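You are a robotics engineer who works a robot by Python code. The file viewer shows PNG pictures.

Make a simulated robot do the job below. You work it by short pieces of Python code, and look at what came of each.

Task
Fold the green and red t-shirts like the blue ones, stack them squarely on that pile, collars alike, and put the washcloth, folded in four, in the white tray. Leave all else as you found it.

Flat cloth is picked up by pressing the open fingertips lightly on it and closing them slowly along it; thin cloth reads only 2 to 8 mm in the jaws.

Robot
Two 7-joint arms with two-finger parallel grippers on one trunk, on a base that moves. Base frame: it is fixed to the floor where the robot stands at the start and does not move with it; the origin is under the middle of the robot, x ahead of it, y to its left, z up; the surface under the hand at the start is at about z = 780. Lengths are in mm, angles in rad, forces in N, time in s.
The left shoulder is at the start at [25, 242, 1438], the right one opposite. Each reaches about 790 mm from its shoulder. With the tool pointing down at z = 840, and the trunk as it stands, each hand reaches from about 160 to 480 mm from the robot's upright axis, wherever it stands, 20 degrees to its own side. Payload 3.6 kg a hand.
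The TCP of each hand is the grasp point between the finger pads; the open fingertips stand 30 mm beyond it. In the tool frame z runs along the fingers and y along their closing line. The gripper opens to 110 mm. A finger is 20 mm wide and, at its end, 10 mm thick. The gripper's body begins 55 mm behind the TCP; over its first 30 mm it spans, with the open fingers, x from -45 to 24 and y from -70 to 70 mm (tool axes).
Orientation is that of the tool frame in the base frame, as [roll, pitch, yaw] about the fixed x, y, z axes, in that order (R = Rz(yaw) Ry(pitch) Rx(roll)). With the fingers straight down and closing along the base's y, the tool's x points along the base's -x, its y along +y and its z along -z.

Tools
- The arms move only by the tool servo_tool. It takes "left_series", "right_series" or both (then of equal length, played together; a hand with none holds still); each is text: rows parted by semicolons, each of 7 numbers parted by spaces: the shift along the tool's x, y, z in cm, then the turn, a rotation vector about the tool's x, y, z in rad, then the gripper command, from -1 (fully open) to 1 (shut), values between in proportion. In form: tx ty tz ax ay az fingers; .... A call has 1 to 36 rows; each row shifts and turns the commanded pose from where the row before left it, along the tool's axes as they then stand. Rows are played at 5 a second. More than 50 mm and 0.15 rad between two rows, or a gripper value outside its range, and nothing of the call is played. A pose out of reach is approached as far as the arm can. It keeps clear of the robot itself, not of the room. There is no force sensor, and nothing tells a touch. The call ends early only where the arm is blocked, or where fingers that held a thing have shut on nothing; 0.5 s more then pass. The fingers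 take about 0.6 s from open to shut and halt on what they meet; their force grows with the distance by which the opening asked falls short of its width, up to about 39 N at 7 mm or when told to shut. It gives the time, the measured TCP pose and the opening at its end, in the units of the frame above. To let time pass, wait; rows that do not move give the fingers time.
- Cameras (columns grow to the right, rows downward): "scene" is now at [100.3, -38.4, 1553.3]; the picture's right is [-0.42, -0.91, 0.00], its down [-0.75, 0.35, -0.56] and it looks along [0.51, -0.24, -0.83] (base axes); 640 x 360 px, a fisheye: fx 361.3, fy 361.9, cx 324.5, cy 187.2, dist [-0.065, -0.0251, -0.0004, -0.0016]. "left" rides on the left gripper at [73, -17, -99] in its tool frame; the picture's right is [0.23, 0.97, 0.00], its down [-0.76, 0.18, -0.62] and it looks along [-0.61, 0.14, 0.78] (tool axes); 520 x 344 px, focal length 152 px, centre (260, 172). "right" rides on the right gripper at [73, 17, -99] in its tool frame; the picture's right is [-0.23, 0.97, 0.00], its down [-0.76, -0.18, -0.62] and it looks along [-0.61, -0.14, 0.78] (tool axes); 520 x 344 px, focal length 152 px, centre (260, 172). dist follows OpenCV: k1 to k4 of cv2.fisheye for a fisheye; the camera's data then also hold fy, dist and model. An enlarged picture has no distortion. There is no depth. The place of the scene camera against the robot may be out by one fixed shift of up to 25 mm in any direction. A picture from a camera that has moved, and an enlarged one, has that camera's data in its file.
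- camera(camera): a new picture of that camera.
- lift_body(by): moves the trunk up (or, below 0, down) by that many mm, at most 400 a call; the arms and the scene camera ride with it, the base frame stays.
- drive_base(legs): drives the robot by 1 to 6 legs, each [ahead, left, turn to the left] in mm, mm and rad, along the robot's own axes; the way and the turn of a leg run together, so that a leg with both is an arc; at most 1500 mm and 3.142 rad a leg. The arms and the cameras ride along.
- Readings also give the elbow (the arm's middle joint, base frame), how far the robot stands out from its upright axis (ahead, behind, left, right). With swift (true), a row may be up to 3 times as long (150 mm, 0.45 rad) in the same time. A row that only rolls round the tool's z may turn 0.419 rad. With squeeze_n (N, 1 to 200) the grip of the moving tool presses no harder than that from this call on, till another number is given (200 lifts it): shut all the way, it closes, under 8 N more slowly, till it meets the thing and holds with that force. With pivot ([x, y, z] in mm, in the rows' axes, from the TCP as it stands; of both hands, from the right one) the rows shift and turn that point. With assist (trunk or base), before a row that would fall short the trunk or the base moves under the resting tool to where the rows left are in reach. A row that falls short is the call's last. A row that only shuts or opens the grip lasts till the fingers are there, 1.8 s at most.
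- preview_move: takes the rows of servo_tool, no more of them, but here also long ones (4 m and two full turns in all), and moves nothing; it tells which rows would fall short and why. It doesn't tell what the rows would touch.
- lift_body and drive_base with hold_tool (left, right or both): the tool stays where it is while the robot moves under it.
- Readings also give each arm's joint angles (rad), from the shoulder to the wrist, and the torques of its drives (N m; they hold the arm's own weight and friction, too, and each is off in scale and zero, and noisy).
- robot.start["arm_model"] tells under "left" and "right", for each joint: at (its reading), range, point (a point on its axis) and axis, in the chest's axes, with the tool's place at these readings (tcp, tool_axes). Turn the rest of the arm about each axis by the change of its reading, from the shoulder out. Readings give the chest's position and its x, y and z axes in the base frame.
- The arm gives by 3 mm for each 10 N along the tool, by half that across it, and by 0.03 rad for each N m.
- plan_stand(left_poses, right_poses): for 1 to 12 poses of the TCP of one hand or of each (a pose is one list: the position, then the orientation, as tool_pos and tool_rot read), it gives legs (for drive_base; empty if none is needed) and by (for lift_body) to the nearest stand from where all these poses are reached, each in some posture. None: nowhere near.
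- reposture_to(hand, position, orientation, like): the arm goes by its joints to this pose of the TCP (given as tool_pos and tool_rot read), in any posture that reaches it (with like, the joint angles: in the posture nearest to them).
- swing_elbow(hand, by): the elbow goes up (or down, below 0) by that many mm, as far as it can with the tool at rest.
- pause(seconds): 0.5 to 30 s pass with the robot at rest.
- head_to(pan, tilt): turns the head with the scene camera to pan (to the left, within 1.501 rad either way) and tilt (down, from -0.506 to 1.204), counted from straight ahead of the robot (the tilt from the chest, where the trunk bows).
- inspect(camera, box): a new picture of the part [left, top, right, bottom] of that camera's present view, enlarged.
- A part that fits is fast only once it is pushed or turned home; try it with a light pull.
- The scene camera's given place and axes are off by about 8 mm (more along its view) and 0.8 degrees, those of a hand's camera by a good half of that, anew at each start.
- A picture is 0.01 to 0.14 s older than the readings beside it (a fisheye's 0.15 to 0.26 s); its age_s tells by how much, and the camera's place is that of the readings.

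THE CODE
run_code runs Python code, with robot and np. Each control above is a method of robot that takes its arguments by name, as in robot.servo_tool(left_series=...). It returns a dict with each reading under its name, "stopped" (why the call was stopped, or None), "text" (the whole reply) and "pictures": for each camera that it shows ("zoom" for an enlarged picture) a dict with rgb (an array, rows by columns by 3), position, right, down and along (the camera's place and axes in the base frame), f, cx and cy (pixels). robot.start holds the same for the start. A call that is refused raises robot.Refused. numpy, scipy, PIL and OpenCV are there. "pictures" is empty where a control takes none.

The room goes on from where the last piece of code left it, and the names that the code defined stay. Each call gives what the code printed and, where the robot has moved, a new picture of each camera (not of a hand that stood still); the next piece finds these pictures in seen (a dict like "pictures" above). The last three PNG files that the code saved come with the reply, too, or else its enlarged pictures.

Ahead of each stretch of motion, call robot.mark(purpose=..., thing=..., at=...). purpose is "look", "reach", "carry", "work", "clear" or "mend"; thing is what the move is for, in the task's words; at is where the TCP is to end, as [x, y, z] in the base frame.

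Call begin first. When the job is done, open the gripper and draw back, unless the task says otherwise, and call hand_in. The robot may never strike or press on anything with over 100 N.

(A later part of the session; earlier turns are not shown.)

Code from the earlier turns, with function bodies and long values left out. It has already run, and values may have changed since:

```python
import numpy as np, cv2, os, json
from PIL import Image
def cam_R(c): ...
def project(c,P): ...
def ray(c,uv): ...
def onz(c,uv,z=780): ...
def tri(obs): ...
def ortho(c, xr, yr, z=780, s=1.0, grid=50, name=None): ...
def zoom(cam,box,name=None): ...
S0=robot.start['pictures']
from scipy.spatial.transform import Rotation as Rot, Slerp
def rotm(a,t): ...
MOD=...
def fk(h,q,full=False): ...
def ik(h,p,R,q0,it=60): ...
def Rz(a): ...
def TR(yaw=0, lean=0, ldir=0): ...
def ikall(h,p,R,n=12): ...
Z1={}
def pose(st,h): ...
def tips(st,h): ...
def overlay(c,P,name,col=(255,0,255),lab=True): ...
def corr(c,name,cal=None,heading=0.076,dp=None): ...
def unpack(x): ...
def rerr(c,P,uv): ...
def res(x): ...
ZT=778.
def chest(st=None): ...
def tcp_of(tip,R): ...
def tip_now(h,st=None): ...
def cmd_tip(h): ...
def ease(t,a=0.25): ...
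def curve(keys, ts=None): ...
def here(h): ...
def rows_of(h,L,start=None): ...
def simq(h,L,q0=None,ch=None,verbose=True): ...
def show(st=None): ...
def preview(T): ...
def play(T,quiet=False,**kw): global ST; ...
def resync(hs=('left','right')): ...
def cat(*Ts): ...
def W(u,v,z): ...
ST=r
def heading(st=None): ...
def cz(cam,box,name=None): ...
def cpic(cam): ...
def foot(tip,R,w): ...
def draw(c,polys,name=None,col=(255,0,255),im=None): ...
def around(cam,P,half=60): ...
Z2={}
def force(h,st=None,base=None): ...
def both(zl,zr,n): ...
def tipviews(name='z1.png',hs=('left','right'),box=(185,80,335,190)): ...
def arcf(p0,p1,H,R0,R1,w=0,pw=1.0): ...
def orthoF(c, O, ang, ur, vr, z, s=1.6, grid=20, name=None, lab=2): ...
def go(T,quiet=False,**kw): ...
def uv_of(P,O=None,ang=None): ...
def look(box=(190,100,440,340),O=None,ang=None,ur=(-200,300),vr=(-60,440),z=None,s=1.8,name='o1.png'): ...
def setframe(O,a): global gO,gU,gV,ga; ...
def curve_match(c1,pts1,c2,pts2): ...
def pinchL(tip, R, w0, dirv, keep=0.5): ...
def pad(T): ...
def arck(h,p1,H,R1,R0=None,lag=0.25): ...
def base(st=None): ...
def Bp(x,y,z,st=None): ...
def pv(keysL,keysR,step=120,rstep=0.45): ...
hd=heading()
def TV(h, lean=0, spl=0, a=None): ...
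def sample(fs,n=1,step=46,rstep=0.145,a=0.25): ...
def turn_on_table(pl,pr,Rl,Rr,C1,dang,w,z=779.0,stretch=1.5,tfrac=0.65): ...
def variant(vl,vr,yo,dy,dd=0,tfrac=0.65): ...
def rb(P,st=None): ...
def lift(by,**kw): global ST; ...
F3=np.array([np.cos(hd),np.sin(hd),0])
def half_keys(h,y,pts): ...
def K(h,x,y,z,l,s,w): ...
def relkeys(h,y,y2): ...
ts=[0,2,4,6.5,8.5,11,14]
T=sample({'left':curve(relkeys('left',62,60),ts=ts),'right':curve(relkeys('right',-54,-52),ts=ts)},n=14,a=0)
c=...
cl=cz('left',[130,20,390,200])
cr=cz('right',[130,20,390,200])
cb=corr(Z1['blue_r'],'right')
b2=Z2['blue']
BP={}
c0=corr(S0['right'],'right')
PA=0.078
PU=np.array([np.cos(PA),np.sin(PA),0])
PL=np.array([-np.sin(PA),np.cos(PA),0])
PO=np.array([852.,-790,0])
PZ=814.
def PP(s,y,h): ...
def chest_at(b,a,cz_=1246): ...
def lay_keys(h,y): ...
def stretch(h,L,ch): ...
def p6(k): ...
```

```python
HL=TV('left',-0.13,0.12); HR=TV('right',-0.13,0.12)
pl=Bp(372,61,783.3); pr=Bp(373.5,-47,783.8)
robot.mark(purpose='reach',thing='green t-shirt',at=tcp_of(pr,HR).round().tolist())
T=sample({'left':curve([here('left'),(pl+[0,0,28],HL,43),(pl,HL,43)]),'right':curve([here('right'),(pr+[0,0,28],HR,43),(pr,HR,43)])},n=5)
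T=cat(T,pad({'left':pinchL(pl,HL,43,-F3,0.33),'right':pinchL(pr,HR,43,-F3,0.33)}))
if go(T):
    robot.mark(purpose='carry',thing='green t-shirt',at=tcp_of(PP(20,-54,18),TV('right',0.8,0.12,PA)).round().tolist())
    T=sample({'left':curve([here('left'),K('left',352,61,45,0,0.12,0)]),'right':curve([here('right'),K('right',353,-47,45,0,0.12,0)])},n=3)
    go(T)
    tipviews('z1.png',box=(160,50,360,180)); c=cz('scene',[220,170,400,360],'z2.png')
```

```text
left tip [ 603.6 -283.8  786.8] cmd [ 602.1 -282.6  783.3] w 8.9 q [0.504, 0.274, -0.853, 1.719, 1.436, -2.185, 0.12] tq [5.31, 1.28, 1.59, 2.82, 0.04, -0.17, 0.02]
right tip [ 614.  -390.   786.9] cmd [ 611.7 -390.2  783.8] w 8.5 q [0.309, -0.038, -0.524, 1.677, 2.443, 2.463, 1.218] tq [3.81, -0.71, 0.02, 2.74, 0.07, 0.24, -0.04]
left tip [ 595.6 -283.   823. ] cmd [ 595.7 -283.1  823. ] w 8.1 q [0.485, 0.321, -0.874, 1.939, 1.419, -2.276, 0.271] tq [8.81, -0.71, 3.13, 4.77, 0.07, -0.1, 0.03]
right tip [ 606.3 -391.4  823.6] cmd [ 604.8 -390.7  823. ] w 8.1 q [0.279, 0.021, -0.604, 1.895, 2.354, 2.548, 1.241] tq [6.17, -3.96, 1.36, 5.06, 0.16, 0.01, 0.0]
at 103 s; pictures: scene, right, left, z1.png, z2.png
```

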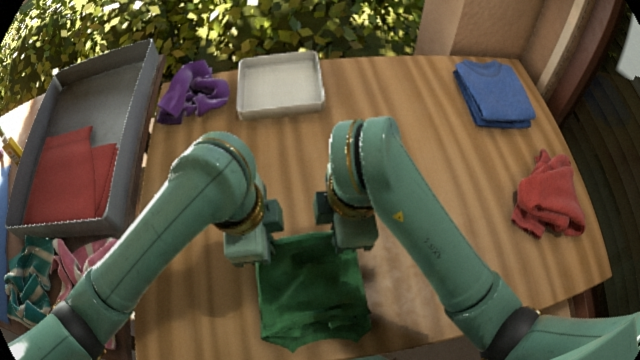

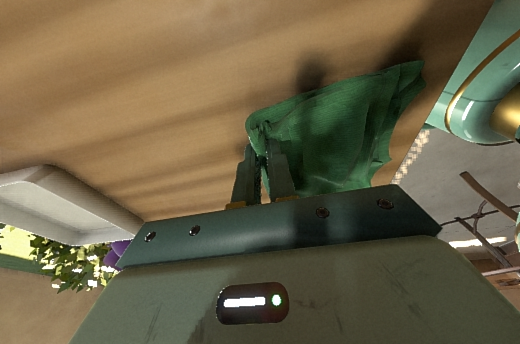

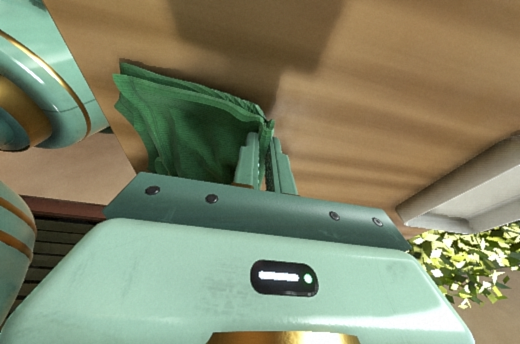

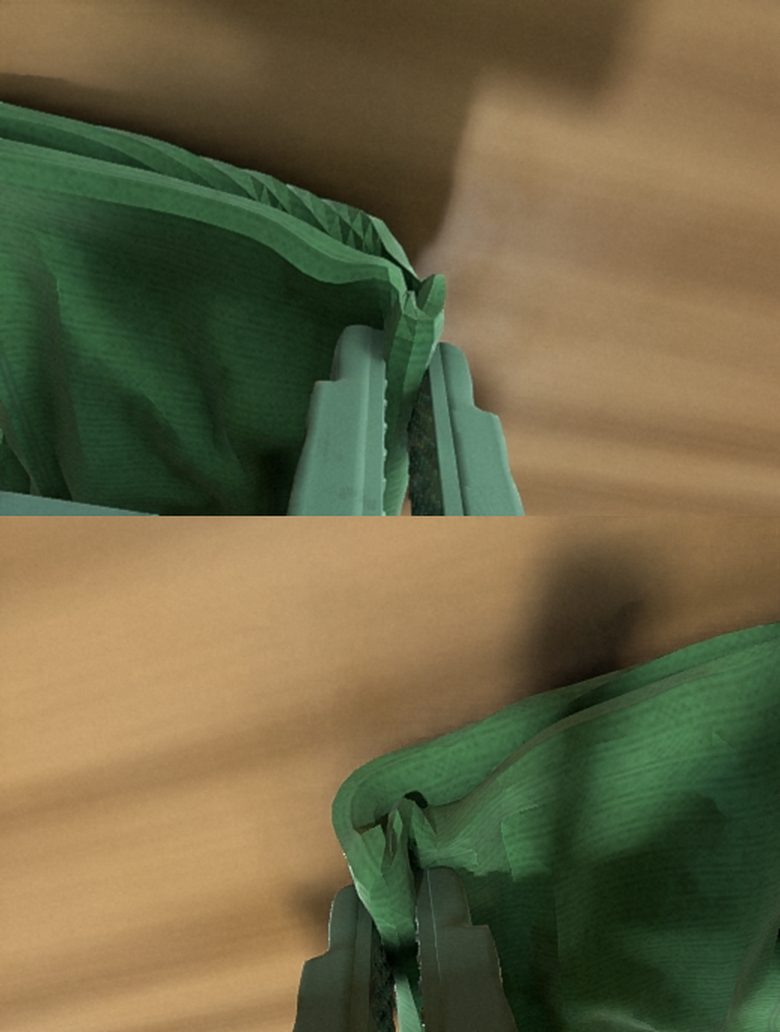

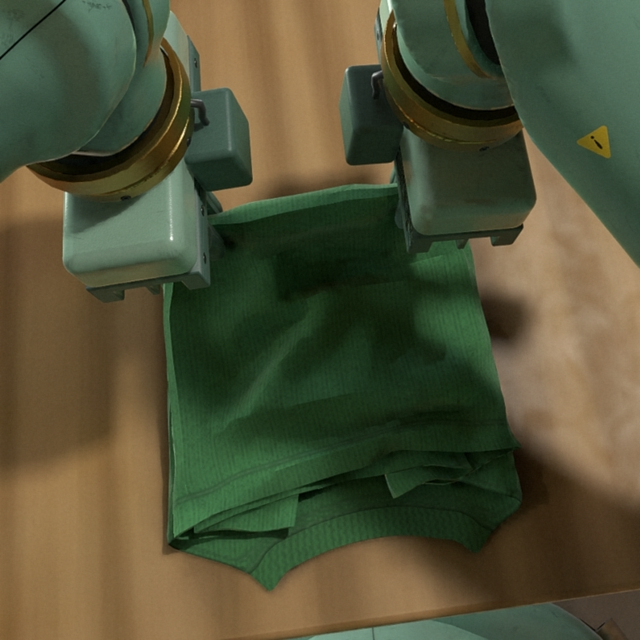

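```python
def drive_to(x,y,a,**kw):
    global ST
    b,a0=base(); b=np.array(ST['chest position'][:2])-Rz(a0)[:2,:2]@[np.interp(ST['chest position'][2],[1150,1203,1246,1438],[63,48.5,36.5,5.8]),0]
    dA=a-a0; d=Rz(-(a0+dA/2))[:2,:2]@(np.array([x,y])-b)*((dA/2)/np.sin(dA/2) if abs(dA)>1e-3 else 1)
    r=robot.drive_base(legs=[[float(d[0]),float(d[1]),float(dA)]],**kw); ST=r; resync()
    print('stopped',r['stopped'],r['robot x, y, heading'],r['chest position'],round(heading(),3),r['stands out']); return r
def ck(h,y): return [here(h),K(h,365,y,130,0.25,0.12,0),K(h,430,y,225,0.6,0.12,0),K(h,520,y,280,0.8,0.12,0)]
T=sample({'left':curve(ck('left',61)),'right':curve(ck('right',-47))},n=12,a=0.2)
if go(T):
    tipviews('z1.png',box=(60,0,460,265)); c=cz('scene',[220,60,400,260],'z2.png')
```

```text
left tip [ 763.2 -271.3 1058.9] cmd [ 763.1 -270.4 1058. ] w 8.1 q [0.976, 0.367, -0.937, 2.128, 1.117, -2.19, 0.257] tq [11.71, 0.73, 5.23, 2.88, -0.62, -0.24, 0.03]
right tip [ 771.1 -378.5 1058.4] cmd [ 771.3 -378.1 1058. ] w 7.8 q [0.672, -0.009, -0.614, 2.089, 2.248, 2.323, 1.297] tq [8.54, -2.16, 2.21, 4.3, -0.51, -0.48, 0.01]
at 107 s; pictures: scene, right, left, z1.png, z2.png
```

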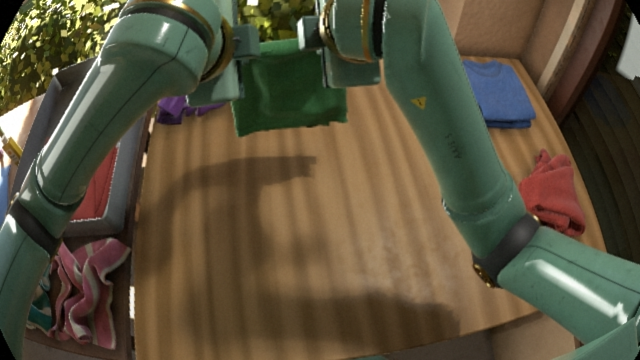

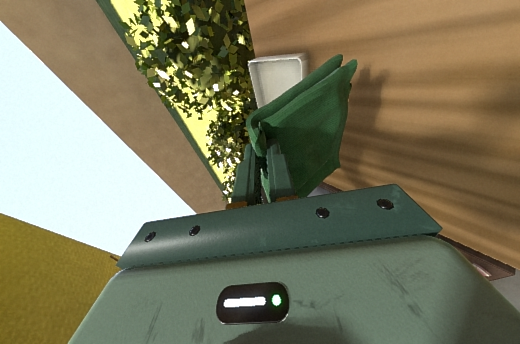

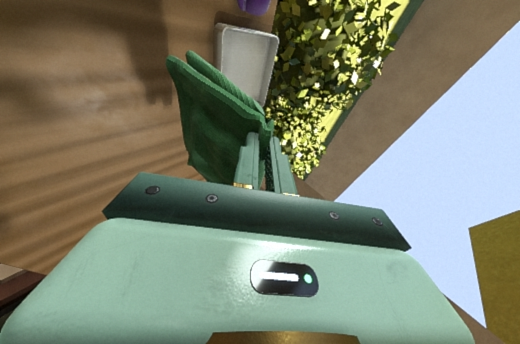

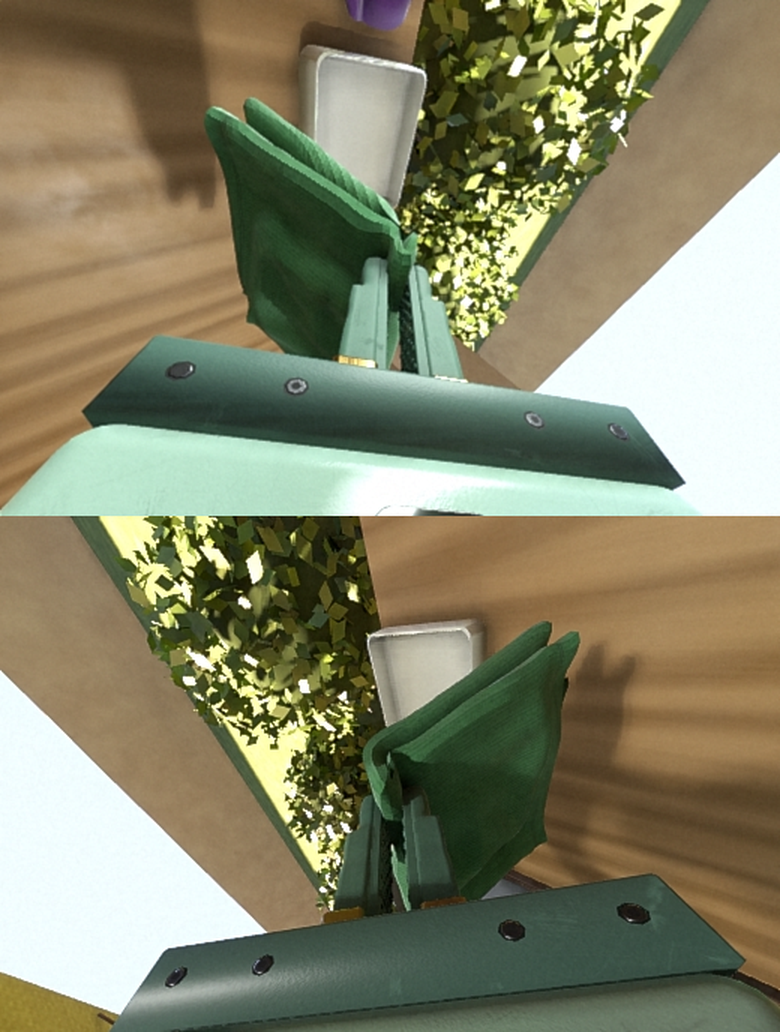

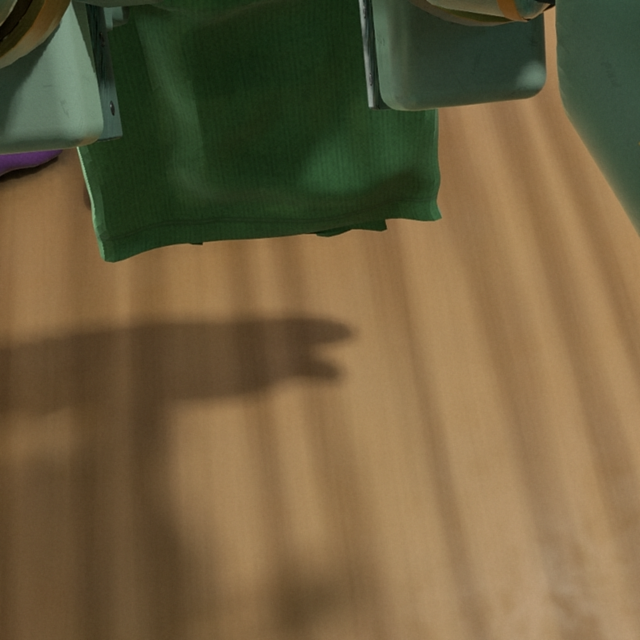

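```python
cl=cz('left',[60,0,460,265]); cr=cz('right',[60,0,460,265])
for nm,obs in [('hemL',[(cl,(208/1.5,112/1.5)),(c,(104,262))]),('hemR',[(cr,(578/1.5,(634-516)/1.5)),(c,(441,219))]),('hemR2',[(cl,(246/1.5,322/1.5)),(cr,(578/1.5,(634-516)/1.5))])]:
    P,e=tri(obs); print(nm,rb(P),(P[2]-ZT).round(),np.round(e,1))
def ony(c,uv,y):
    d=ray(c,uv); b=Bp(0,y,0); Ln=np.array([-np.sin(heading()),np.cos(heading()),0]); return c['position']+d*((b-c['position'])@Ln)/(d@Ln)
for nm,cc,p,y in [('shL',cl,(250/1.5,100/1.5),88),('shR',cr,(548/1.5,(624-516)/1.5),-80),('topL',cl,(412/1.5,238/1.5),86),('topR',cr,(365/1.5,(755-516)/1.5),-70)]:
    P=ony(cc,p,y); print(nm,rb(P),(P[2]-ZT).round())
drive_to(300,-635,-0.15)
r=robot.head_to(pan=-0.1,tilt=0.85); ST=r
```

```text
hemL [501.8  88.9] 129.0 [2.3 2.3]
hemR [498.7 -79. ] 139.0 [1.8 1.8]
hemR2 [500.  -77.8] 140.0 [0.2 0.2]
shL [544.2  88. ] 100.0
shR [523.5 -80. ] 125.0
topL [519.5  86. ] 285.0
topR [535.1 -70. ] 277.0
stopped None [301.5, -634.6, -0.157] [336.4, -638.5, 1245.2] -0.15 [530.0, 320.0, 400.0, 300.0]
at 111 s; pictures: scene, right, left, 327_zoom.png, 328_zoom.png
```

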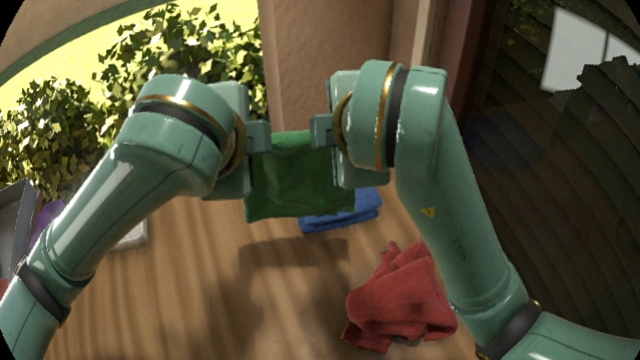

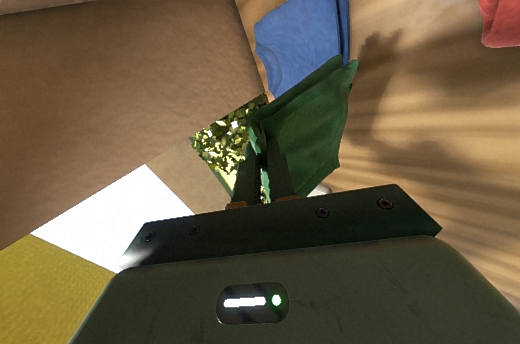

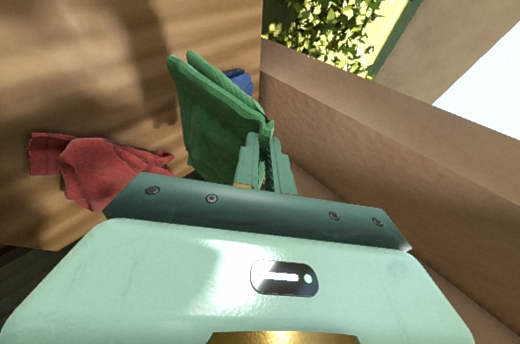

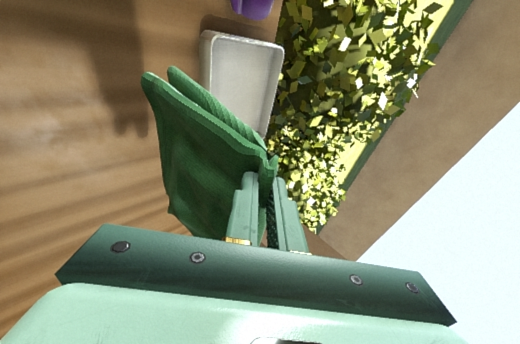

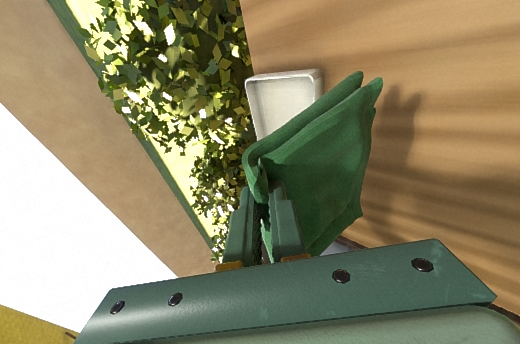

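```python
def base(st=None):
    st=st or ST; a=heading(st); cp=np.array(st['chest position'])
    return cp[:2]-Rz(a)[:2,:2]@[np.interp(cp[2],[1150,1203,1246,1438],[63,48.5,36.5,5.8]),0],a
cr=cz('right',[230,0,380,110]); cs=cz('scene',[290,170,400,250])
pts=[BP[k] for k in ['nl','nr','fr','fl','cr','cl','nl_low','nr_low']]
overlay(cr,pts,'z1.png'); overlay(cs,pts,'z2.png')
def layk(h,y,pts): return [here(h)]+[(PP(s,y,hh),TV(h,l,0.12,PA),0) for s,hh,l in pts]
pts1=[(120,240,0.9),(197,205,0.97)]
T=sample({'left':curve(layk('left',55,pts1)),'right':curve(layk('right',-53,pts1))},n=8,a=0.2); print(preview(T))
for h in T: simq(h,T[h])
```

```text
every row is in reach
left worst 0.0 min [ 0.99 -0.04 -1.18  0.86  0.55 -2.17 -0.04] max [ 1.31  0.33 -0.95  2.07  1.08 -1.24  0.24] end [ 1.31 -0.04 -1.18  0.86  0.55 -1.24 -0.04]
right worst 0.0 min [ 0.67 -0.34 -0.56  0.91  2.31  1.08  0.83] max [ 1.07 -0.01  0.33  2.06  2.81  2.25  1.29] end [ 1.07 -0.33  0.33  0.91  2.81  1.08  0.85]
at 111 s; pictures: scene, z1.png, z2.png
```

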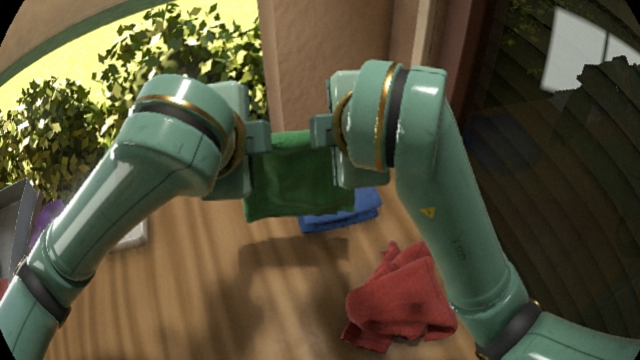

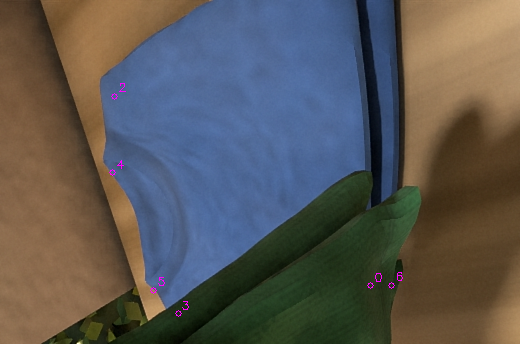

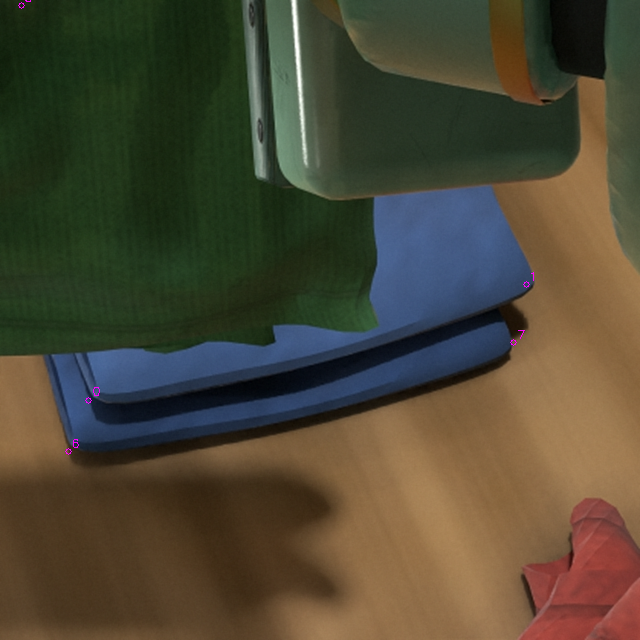

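```python
for k,obs in dict(fr=[(cb,(174,314)),(b2,(384,221)),(cr,(101,78))],cr=[(cb,(245,325)),(b2,(289,199)),(cr,(104,161))],cl=[(cb,(365,303)),(b2,(126,219)),(cr,(146,283))],nl=[(cb,(316,84)),(b2,(195,484)),(cs,(98,398))],nr=[(cb,(65,130)),(b2,(497,455)),(cs,(533,287))]).items():
    P,e=tri(obs); BP[k]=P; print(k,P.round(0),np.round(e,1),'s,y',((P-PO)@PU).round(),((P-PO)@PL).round())
print('table far edge',[((onz(cr,p,ZT)-PO)@PU).round() for p in [(45,10),(130,280)]])
if go(T):
    tipviews('z1.png',box=(60,0,460,265)); cs=cz('scene',[260,110,420,250],'z2.png')
```

```text
fr [1019. -866.  820.] [1.  1.7 2.4] s,y 161.0 -88.0
cr [1044. -823.  816.] [1.4 1.6 2. ] s,y 188.0 -48.0
cl [1038. -733.  813.] [1.7 1.9 2.5] s,y 190.0 42.0
nl [ 852. -718.  809.] [2.5 1.7 0.9] s,y 6.0 72.0
nr [ 862. -873.  807.] [1.3 1.1 1.1] s,y 4.0 -83.0
table far edge [np.float64(243.0), np.float64(252.0)]
left tip [1043.9 -720.1 1019.1] cmd [1044.1 -719.8 1019. ] w 8.1 q [1.306, -0.037, -1.175, 0.869, 0.543, -1.253, -0.037] tq [17.3, -0.48, 4.41, 3.37, -0.67, -0.11, 0.06]
right tip [1052.9 -827.8 1018.5] cmd [1052.5 -827.5 1019. ] w 7.8 q [1.058, -0.295, 0.23, 0.911, 2.855, 1.087, 0.913] tq [12.86, -1.98, -1.8, 6.44, 0.27, -0.45, 0.01]
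at 114 s; pictures: scene, right, left, z1.png, z2.png
```

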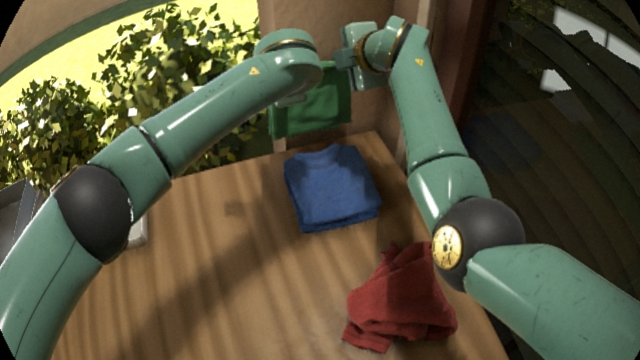

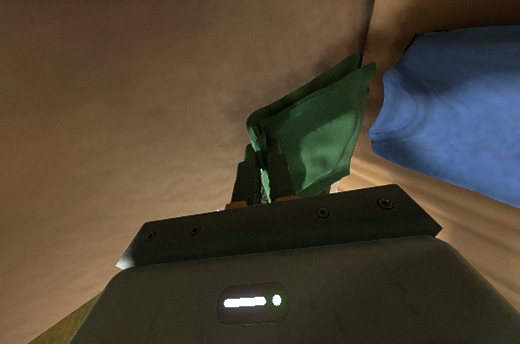

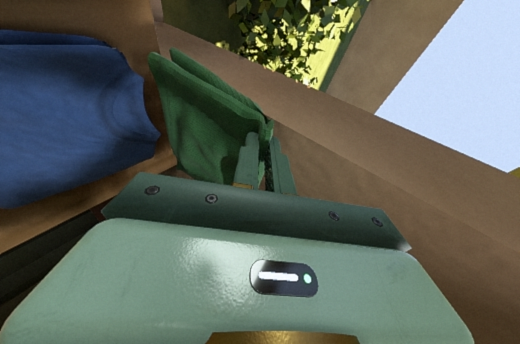

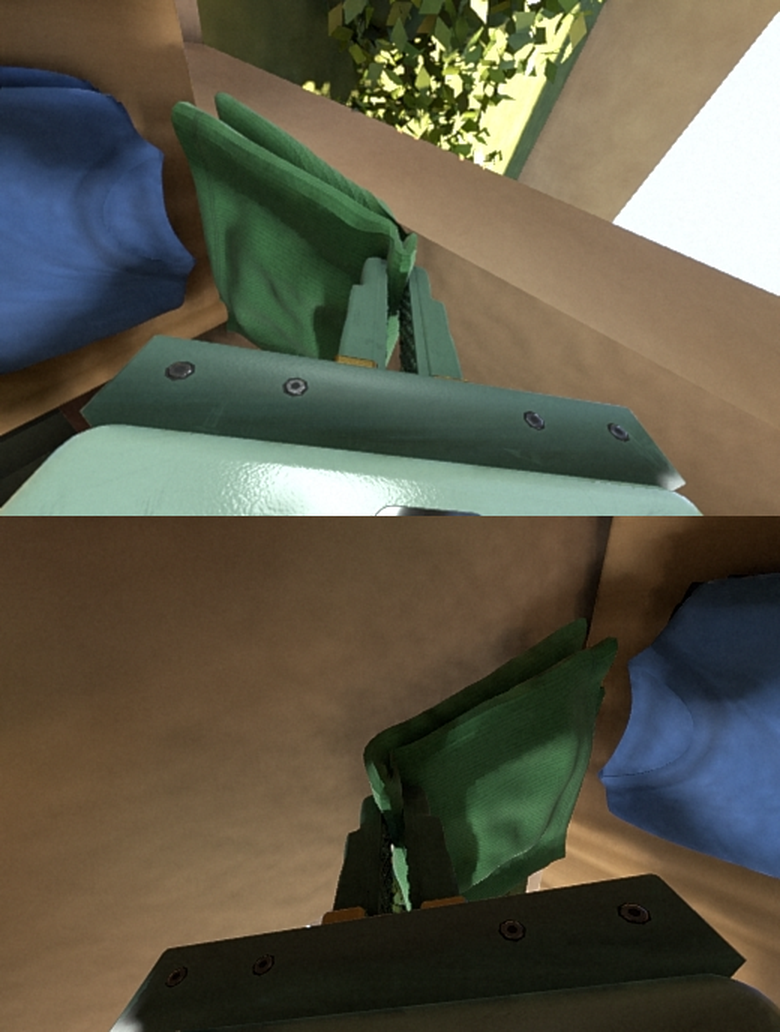

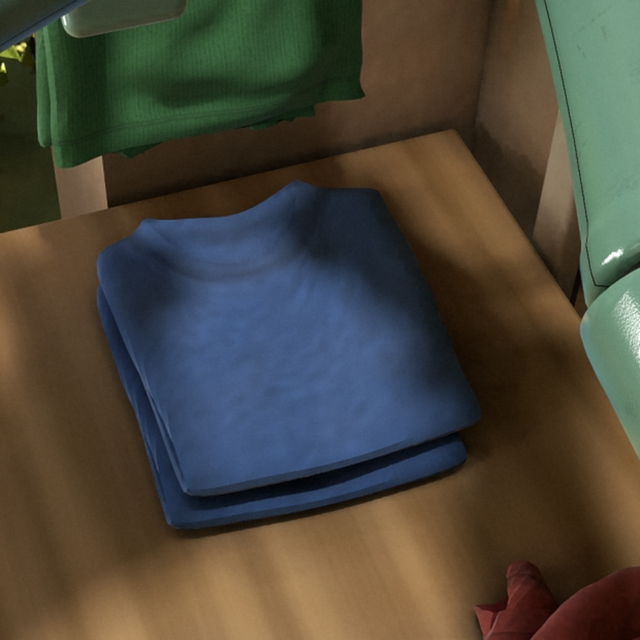

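```python
def sp(P): return np.array([(P-PO)@PU,(P-PO)@PL,P[2]-PZ]).round()
cl=cz('left',[60,0,460,265]); cr=cz('right',[60,0,460,265])
L=lambda x,y:(cl,(x/1.5,y/1.5)); R_=lambda x,y:(cr,(x/1.5,(y-516)/1.5))
for nm,obs in [('hemL',[L(174,105),(cs,(58,167))]),('hemR',[R_(616,640),(cs,(364,97))]),('shL',[L(218,94),(cs,(42,147))]),('blue cl',[L(162,155),R_(599,776),(cs,(143,220))]),('blue cr',[L(194,265),R_(631,658),(cs,(297,181))]),('blue fl',[L(112,95),R_(610,812),(cs,(97,258))]),('blue fr',[L(183,304),R_(697,584),(cs,(378,191))])]:
    P,e=tri(obs); print(nm,sp(P),np.round(e,1))
```

```text
hemL [187.  84.  54.] [0.9 0.9]
hemR [177. -84.  66.] [2. 2.]
shL [221.  87.  41.] [0.8 0.8]
blue cl [195.  40.  -3.] [2.2 1.2 2.4]
blue cr [196. -53.  -2.] [0.8 1.5 2. ]
blue fl [178.  74.  -5.] [3.  1.8 3.7]
blue fr [175. -92.  -3.] [2.2 3.3 4.8]
at 116 s; pictures: 342_zoom.png, 343_zoom.png
```

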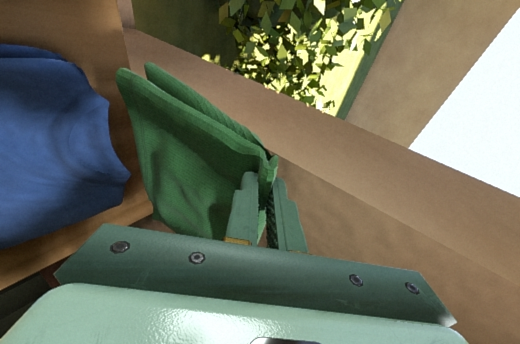

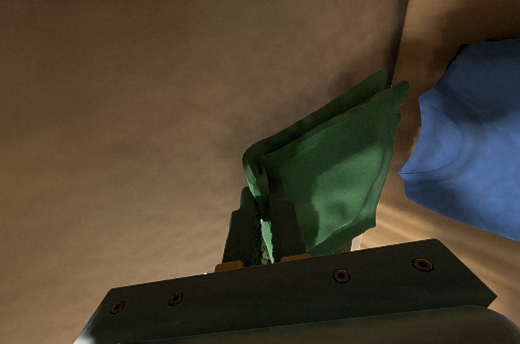

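```python
pts=[(186,165,0.92),(174,141,0.88),(135,132,0.85),(90,112,0.8)]
T=sample({'left':curve(layk('left',50,pts)),'right':curve(layk('right',-58,pts))},n=9,a=0.15)
if go(T):
    tipviews('z1.png',box=(60,0,460,265)); cs=cz('scene',[260,110,420,250],'z2.png')
```

```text
left tip [ 936.9 -733.9  926.3] cmd [ 937.8 -733.1  926. ] w 8.1 q [1.061, 0.026, -1.176, 1.216, 0.588, -1.541, 0.164] tq [15.6, -2.46, 4.65, 3.78, -0.75, -0.09, -0.01]
right tip [ 946.  -841.1  926.3] cmd [ 946.2 -840.8  926. ] w 7.8 q [0.674, -0.3, 0.152, 1.381, 2.752, 1.415, 0.796] tq [11.03, -2.21, -2.27, 6.01, 0.41, -0.37, -0.05]
at 118 s; pictures: scene, right, left, z1.png, z2.png
```

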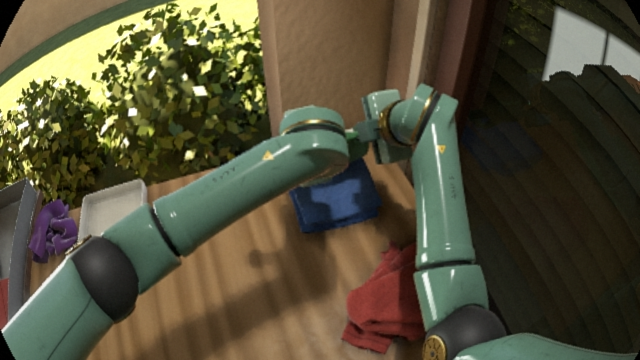

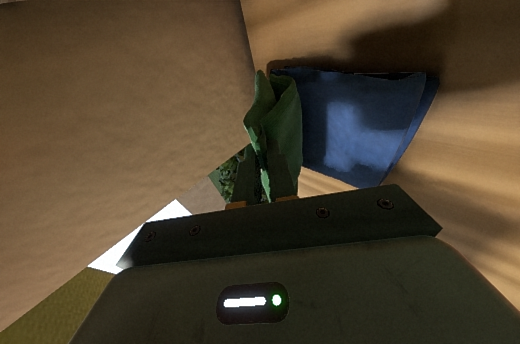

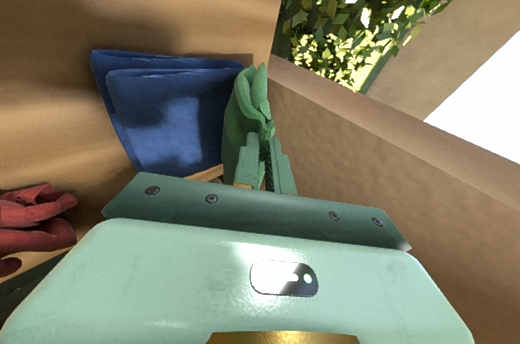

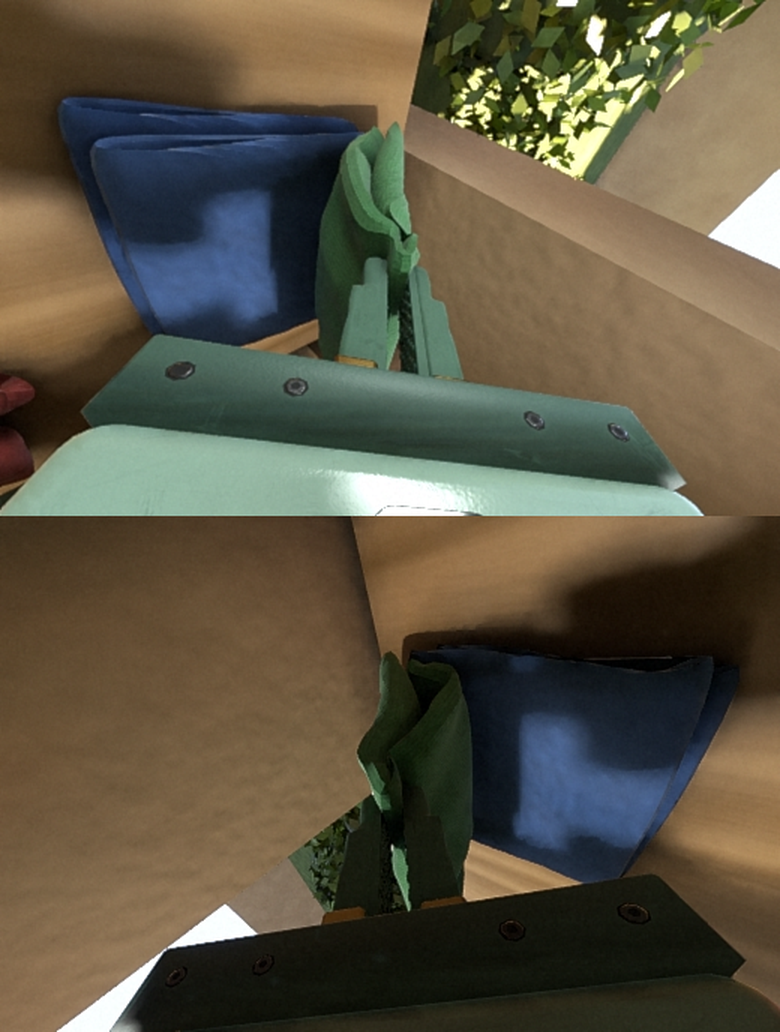

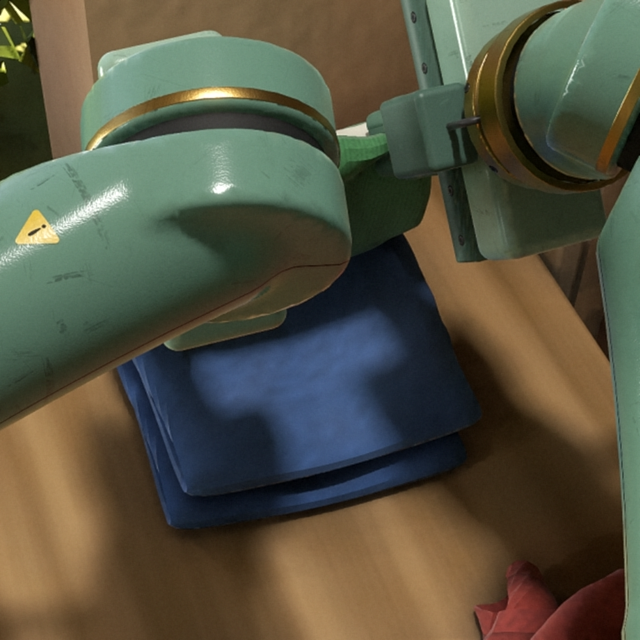

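```python
pts=[(48,68,0.75),(20,17,0.7)]
T=sample({'left':curve(layk('left',50,pts)),'right':curve(layk('right',-58,pts))},n=6,a=0.2)
if go(T):
    tipviews('z1.png',box=(100,0,420,212)); cs=cz('scene',[260,110,420,250],'z2.png')
```

```text
left tip [ 866.6 -738.9  832.2] cmd [ 868.  -738.6  831. ] w 8.5 q [0.89, 0.021, -1.253, 1.236, 0.518, -1.51, 0.265] tq [11.34, -3.03, 3.74, 4.22, -0.01, -0.16, 0.04]
right tip [ 876.2 -846.6  831.4] cmd [ 876.5 -846.3  831. ] w 8.1 q [0.429, -0.201, 0.044, 1.466, 2.855, 1.351, 0.86] tq [8.44, -2.17, -1.32, 6.26, 0.12, -0.13, -0.02]
at 120 s; pictures: scene, right, left, z1.png, z2.png
```

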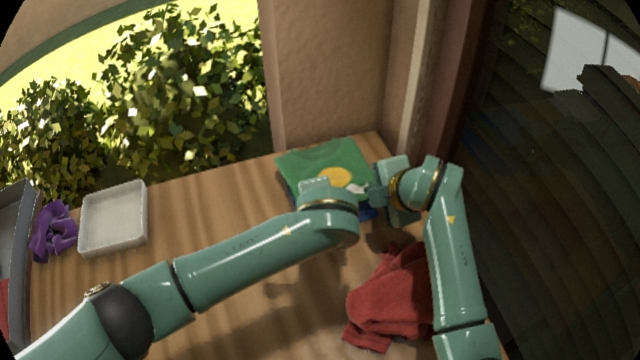

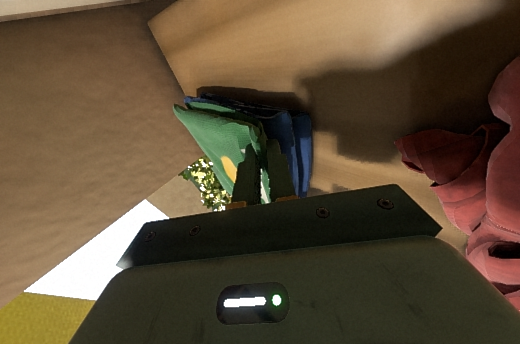

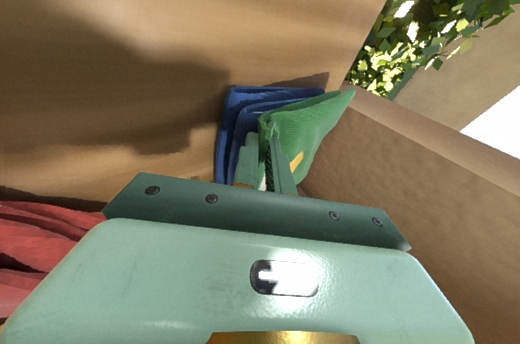

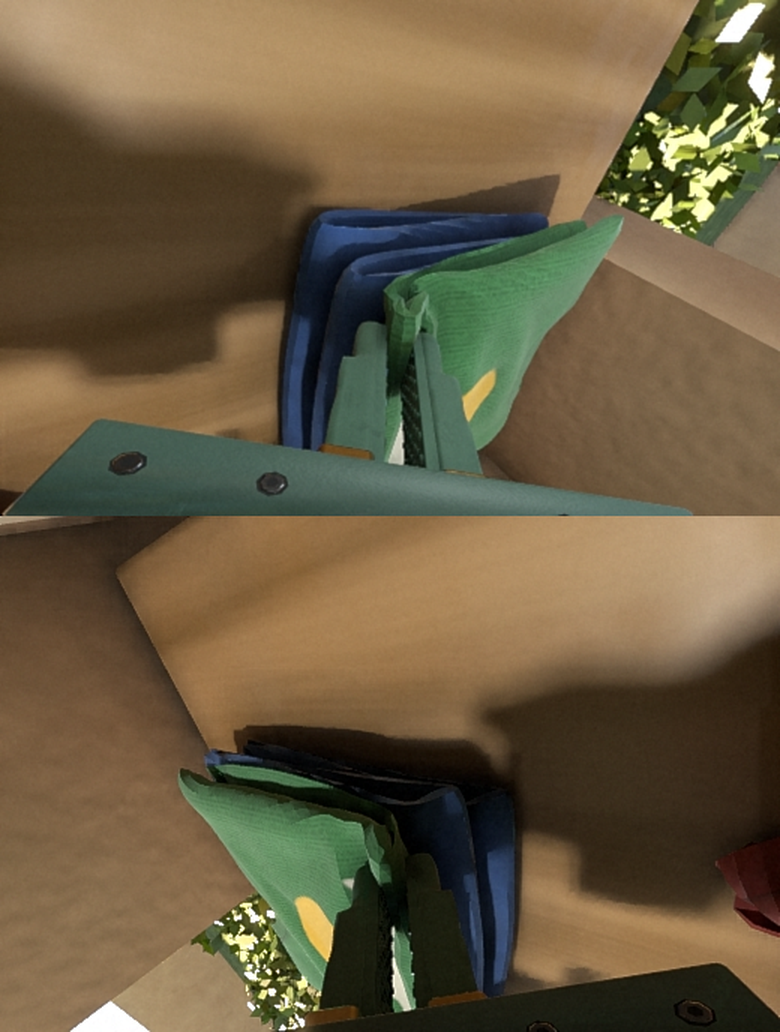

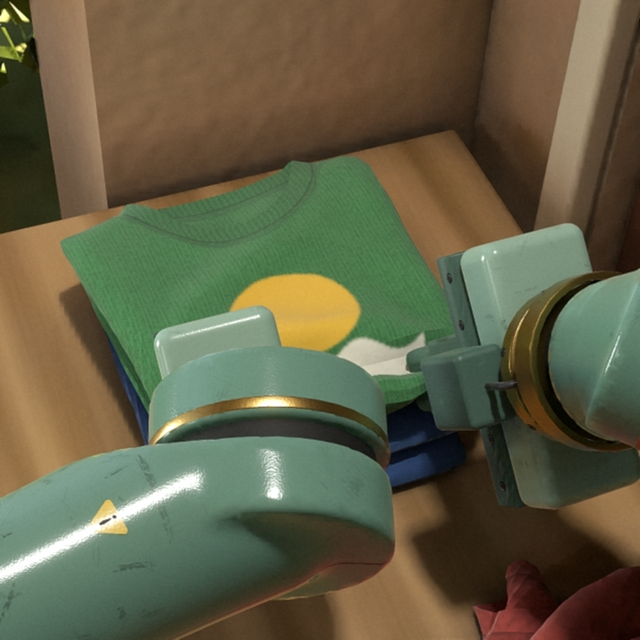

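```python
cl=cz('left',[100,0,420,212]); cr=cz('right',[100,0,420,212])
for nm,obs in [('shL',[L(622,217),(cs,(61,242))]),('shR',[R_(180,771),(cs,(360,156))]),('blue nl low',[L(320,212)])]:
    if len(obs)>1: P,e=tri(obs); print(nm,sp(P),np.round(e,1))
for nm,p in dict(shL=(61,242),colL=(126,205),colR=(294,161),shR=(360,156)).items(): print(nm,[sp(onz(cs,p,PZ+h)) for h in (10,20)])
```

```text
shL [173.  92.  15.] [1.5 1.5]
shR [184. -87.  13.] [2.1 2.1]
shL [array([178.,  89.,  10.]), array([168.,  91.,  20.])]
colL [array([194.,  48.,  10.]), array([184.,  50.,  20.])]
colR [array([198., -53.,  10.]), array([187., -49.,  20.])]
shR [array([189., -91.,  10.]), array([179., -86.,  20.])]
at 124 s; pictures: 356_zoom.png, 357_zoom.png
```

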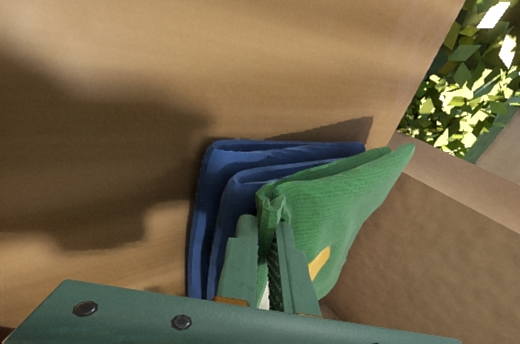

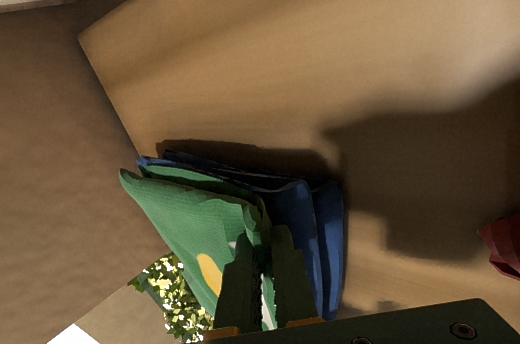

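```python
def relk(h,y): return [here(h),(PP(23,y,24),TV(h,0.7,0.12,PA),22),(PP(-22,y,29),TV(h,0.7,0.12,PA),22)]
kl=relk('left',50)+[(PP(-70,80,85),TV('left',0.45,0.12,PA),30),(np.array([690,-640,ZT+150]),TV('left',0.05,0.3,PA),40)]
kr=relk('right',-58)+[(PP(-60,-60,85),TV('right',0.5,0.12,PA),30),(np.array([775,-850,ZT+190]),TR(PA+0.9,0.25,PA),40)]
ts=[0,2.5,5.5,8.5,13.5]
robot.mark(purpose='clear',thing='green t-shirt',at=tcp_of(*kr[-1][:2]).round().tolist())
T=sample({'left':curve(kl,ts=ts),'right':curve(kr,ts=ts)},n=13,a=0)
if go(T):
    print(ST['stands out'],ST['right_elbow'])
    G1=cz('scene',[265,125,405,245],'z1.png'); H1=cz('scene',[330,225,470,360],'z2.png')
```

```text
left tip [ 689.8 -640.7  928.8] cmd [ 690. -640.  928.] w 38.5 q [0.602, 0.297, -0.73, 2.108, 1.674, -2.45, 0.663] tq [9.0, -0.64, 3.57, 4.03, -0.07, 0.16, -0.01]
right tip [ 775.1 -850.7  968.6] cmd [ 775. -850.  968.] w 40.3 q [0.737, 0.209, -0.471, 1.855, 2.314, 2.857, 1.347] tq [9.09, -0.05, 4.11, 4.56, -0.09, -0.1, 0.02]
[540.0, 320.0, 380.0, 360.0] [513.1, -962.9, 1011.9]
at 128 s; pictures: scene, right, left, z1.png, z2.png
```

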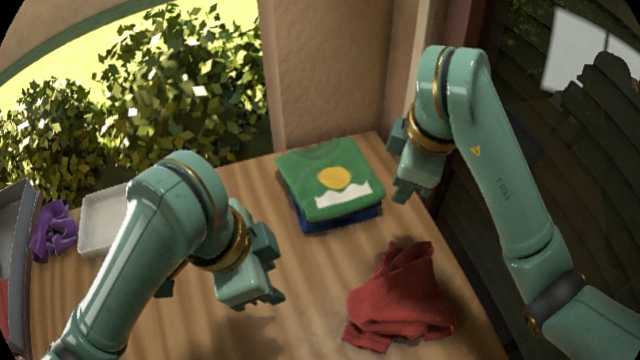

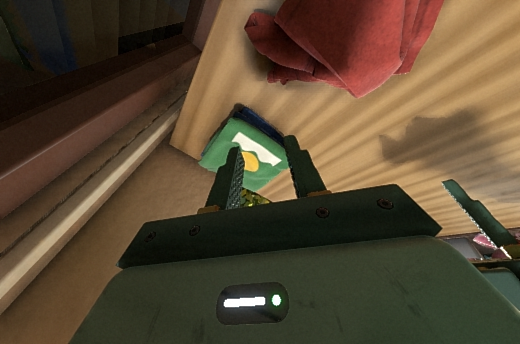

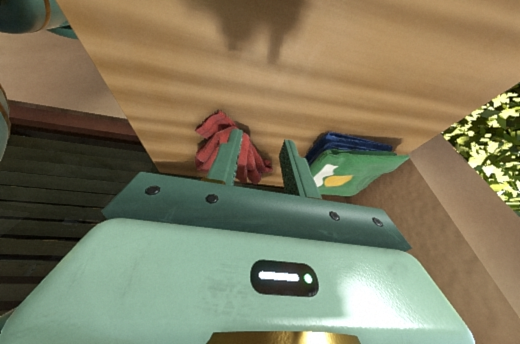

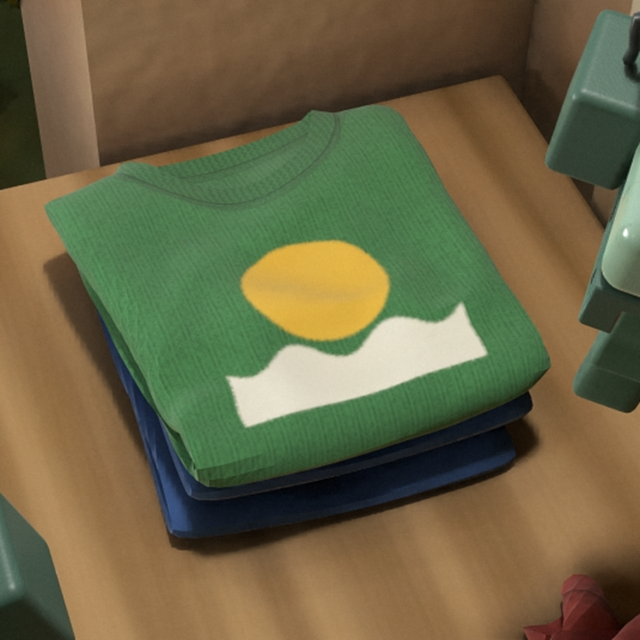

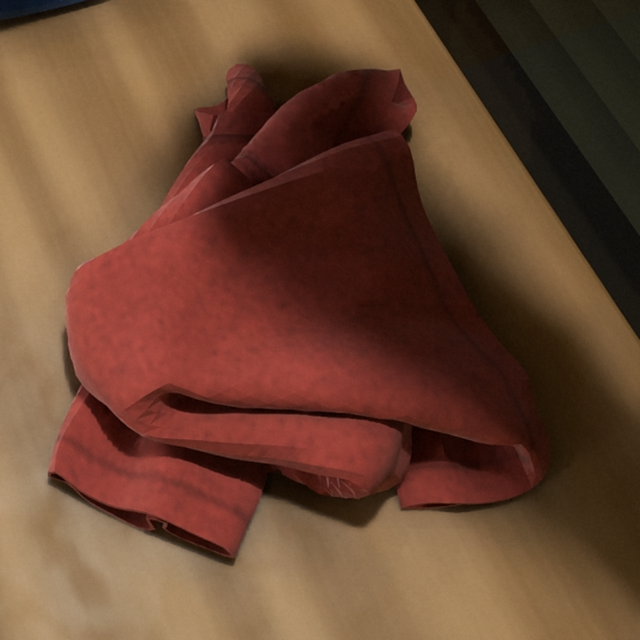

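```python
H2=cz('right',[235,0,445,110]); H3=cz('left',[185,105,285,185]); H4=cz('right',[240,0,345,95])
up=lambda c,n,k=2:Image.fromarray(np.clip((c['rgb']/255.)**0.7*255,0,255).astype(np.uint8)).resize((c['rgb'].shape[1]*k,c['rgb'].shape[0]*k),Image.LANCZOS).save(n)
up(H2,'z1.png');up(H3,'z2.png');up(H4,'z3.png')
```

```text
at 128 s; pictures: z1.png, z2.png, z3.png
```

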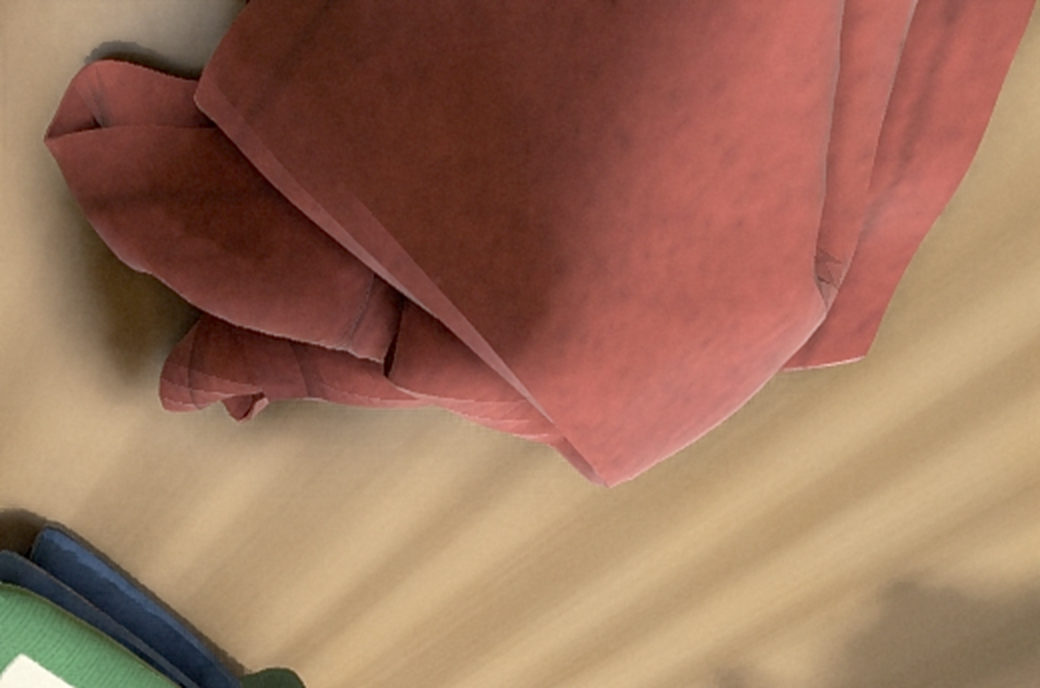

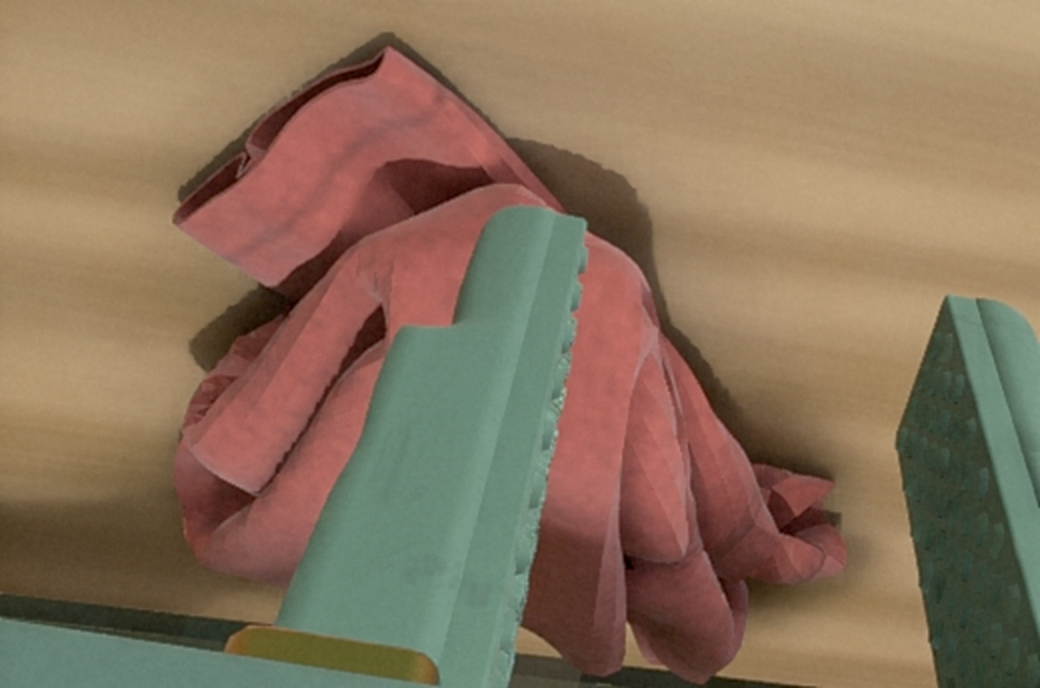

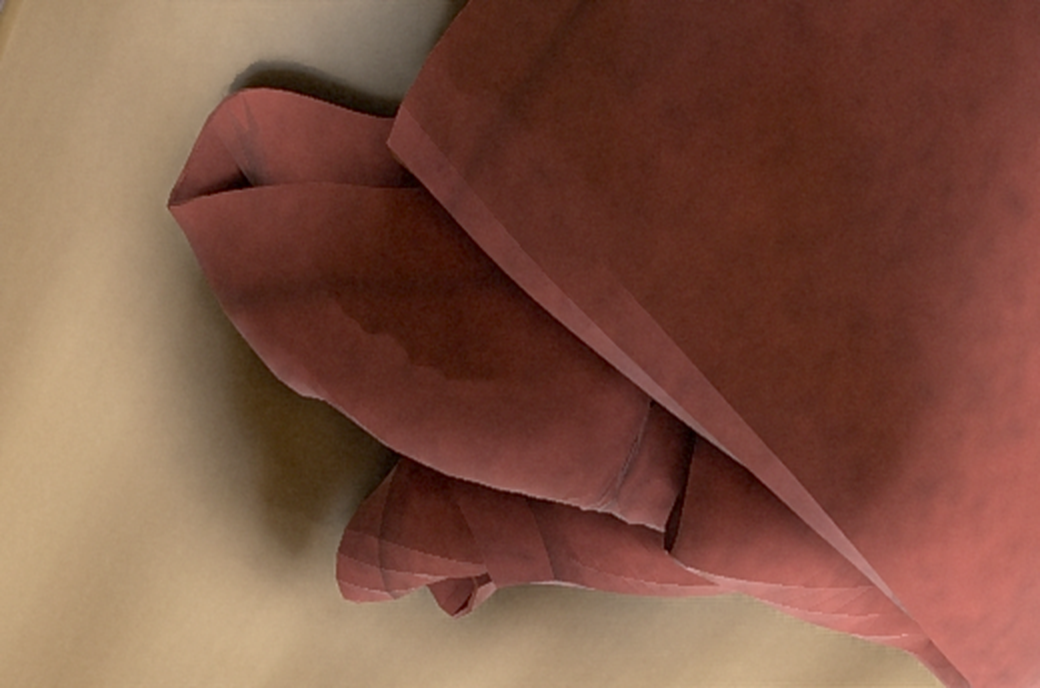

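```python
H5=cz('scene',[368,232,440,290]); H6=cz('scene',[335,290,465,360])
up(H5,'z1.png');up(H6,'z2.png'); up(Z1['red_r'],'z3.png')
```

```text
at 128 s; pictures: z1.png, z2.png, z3.png
```

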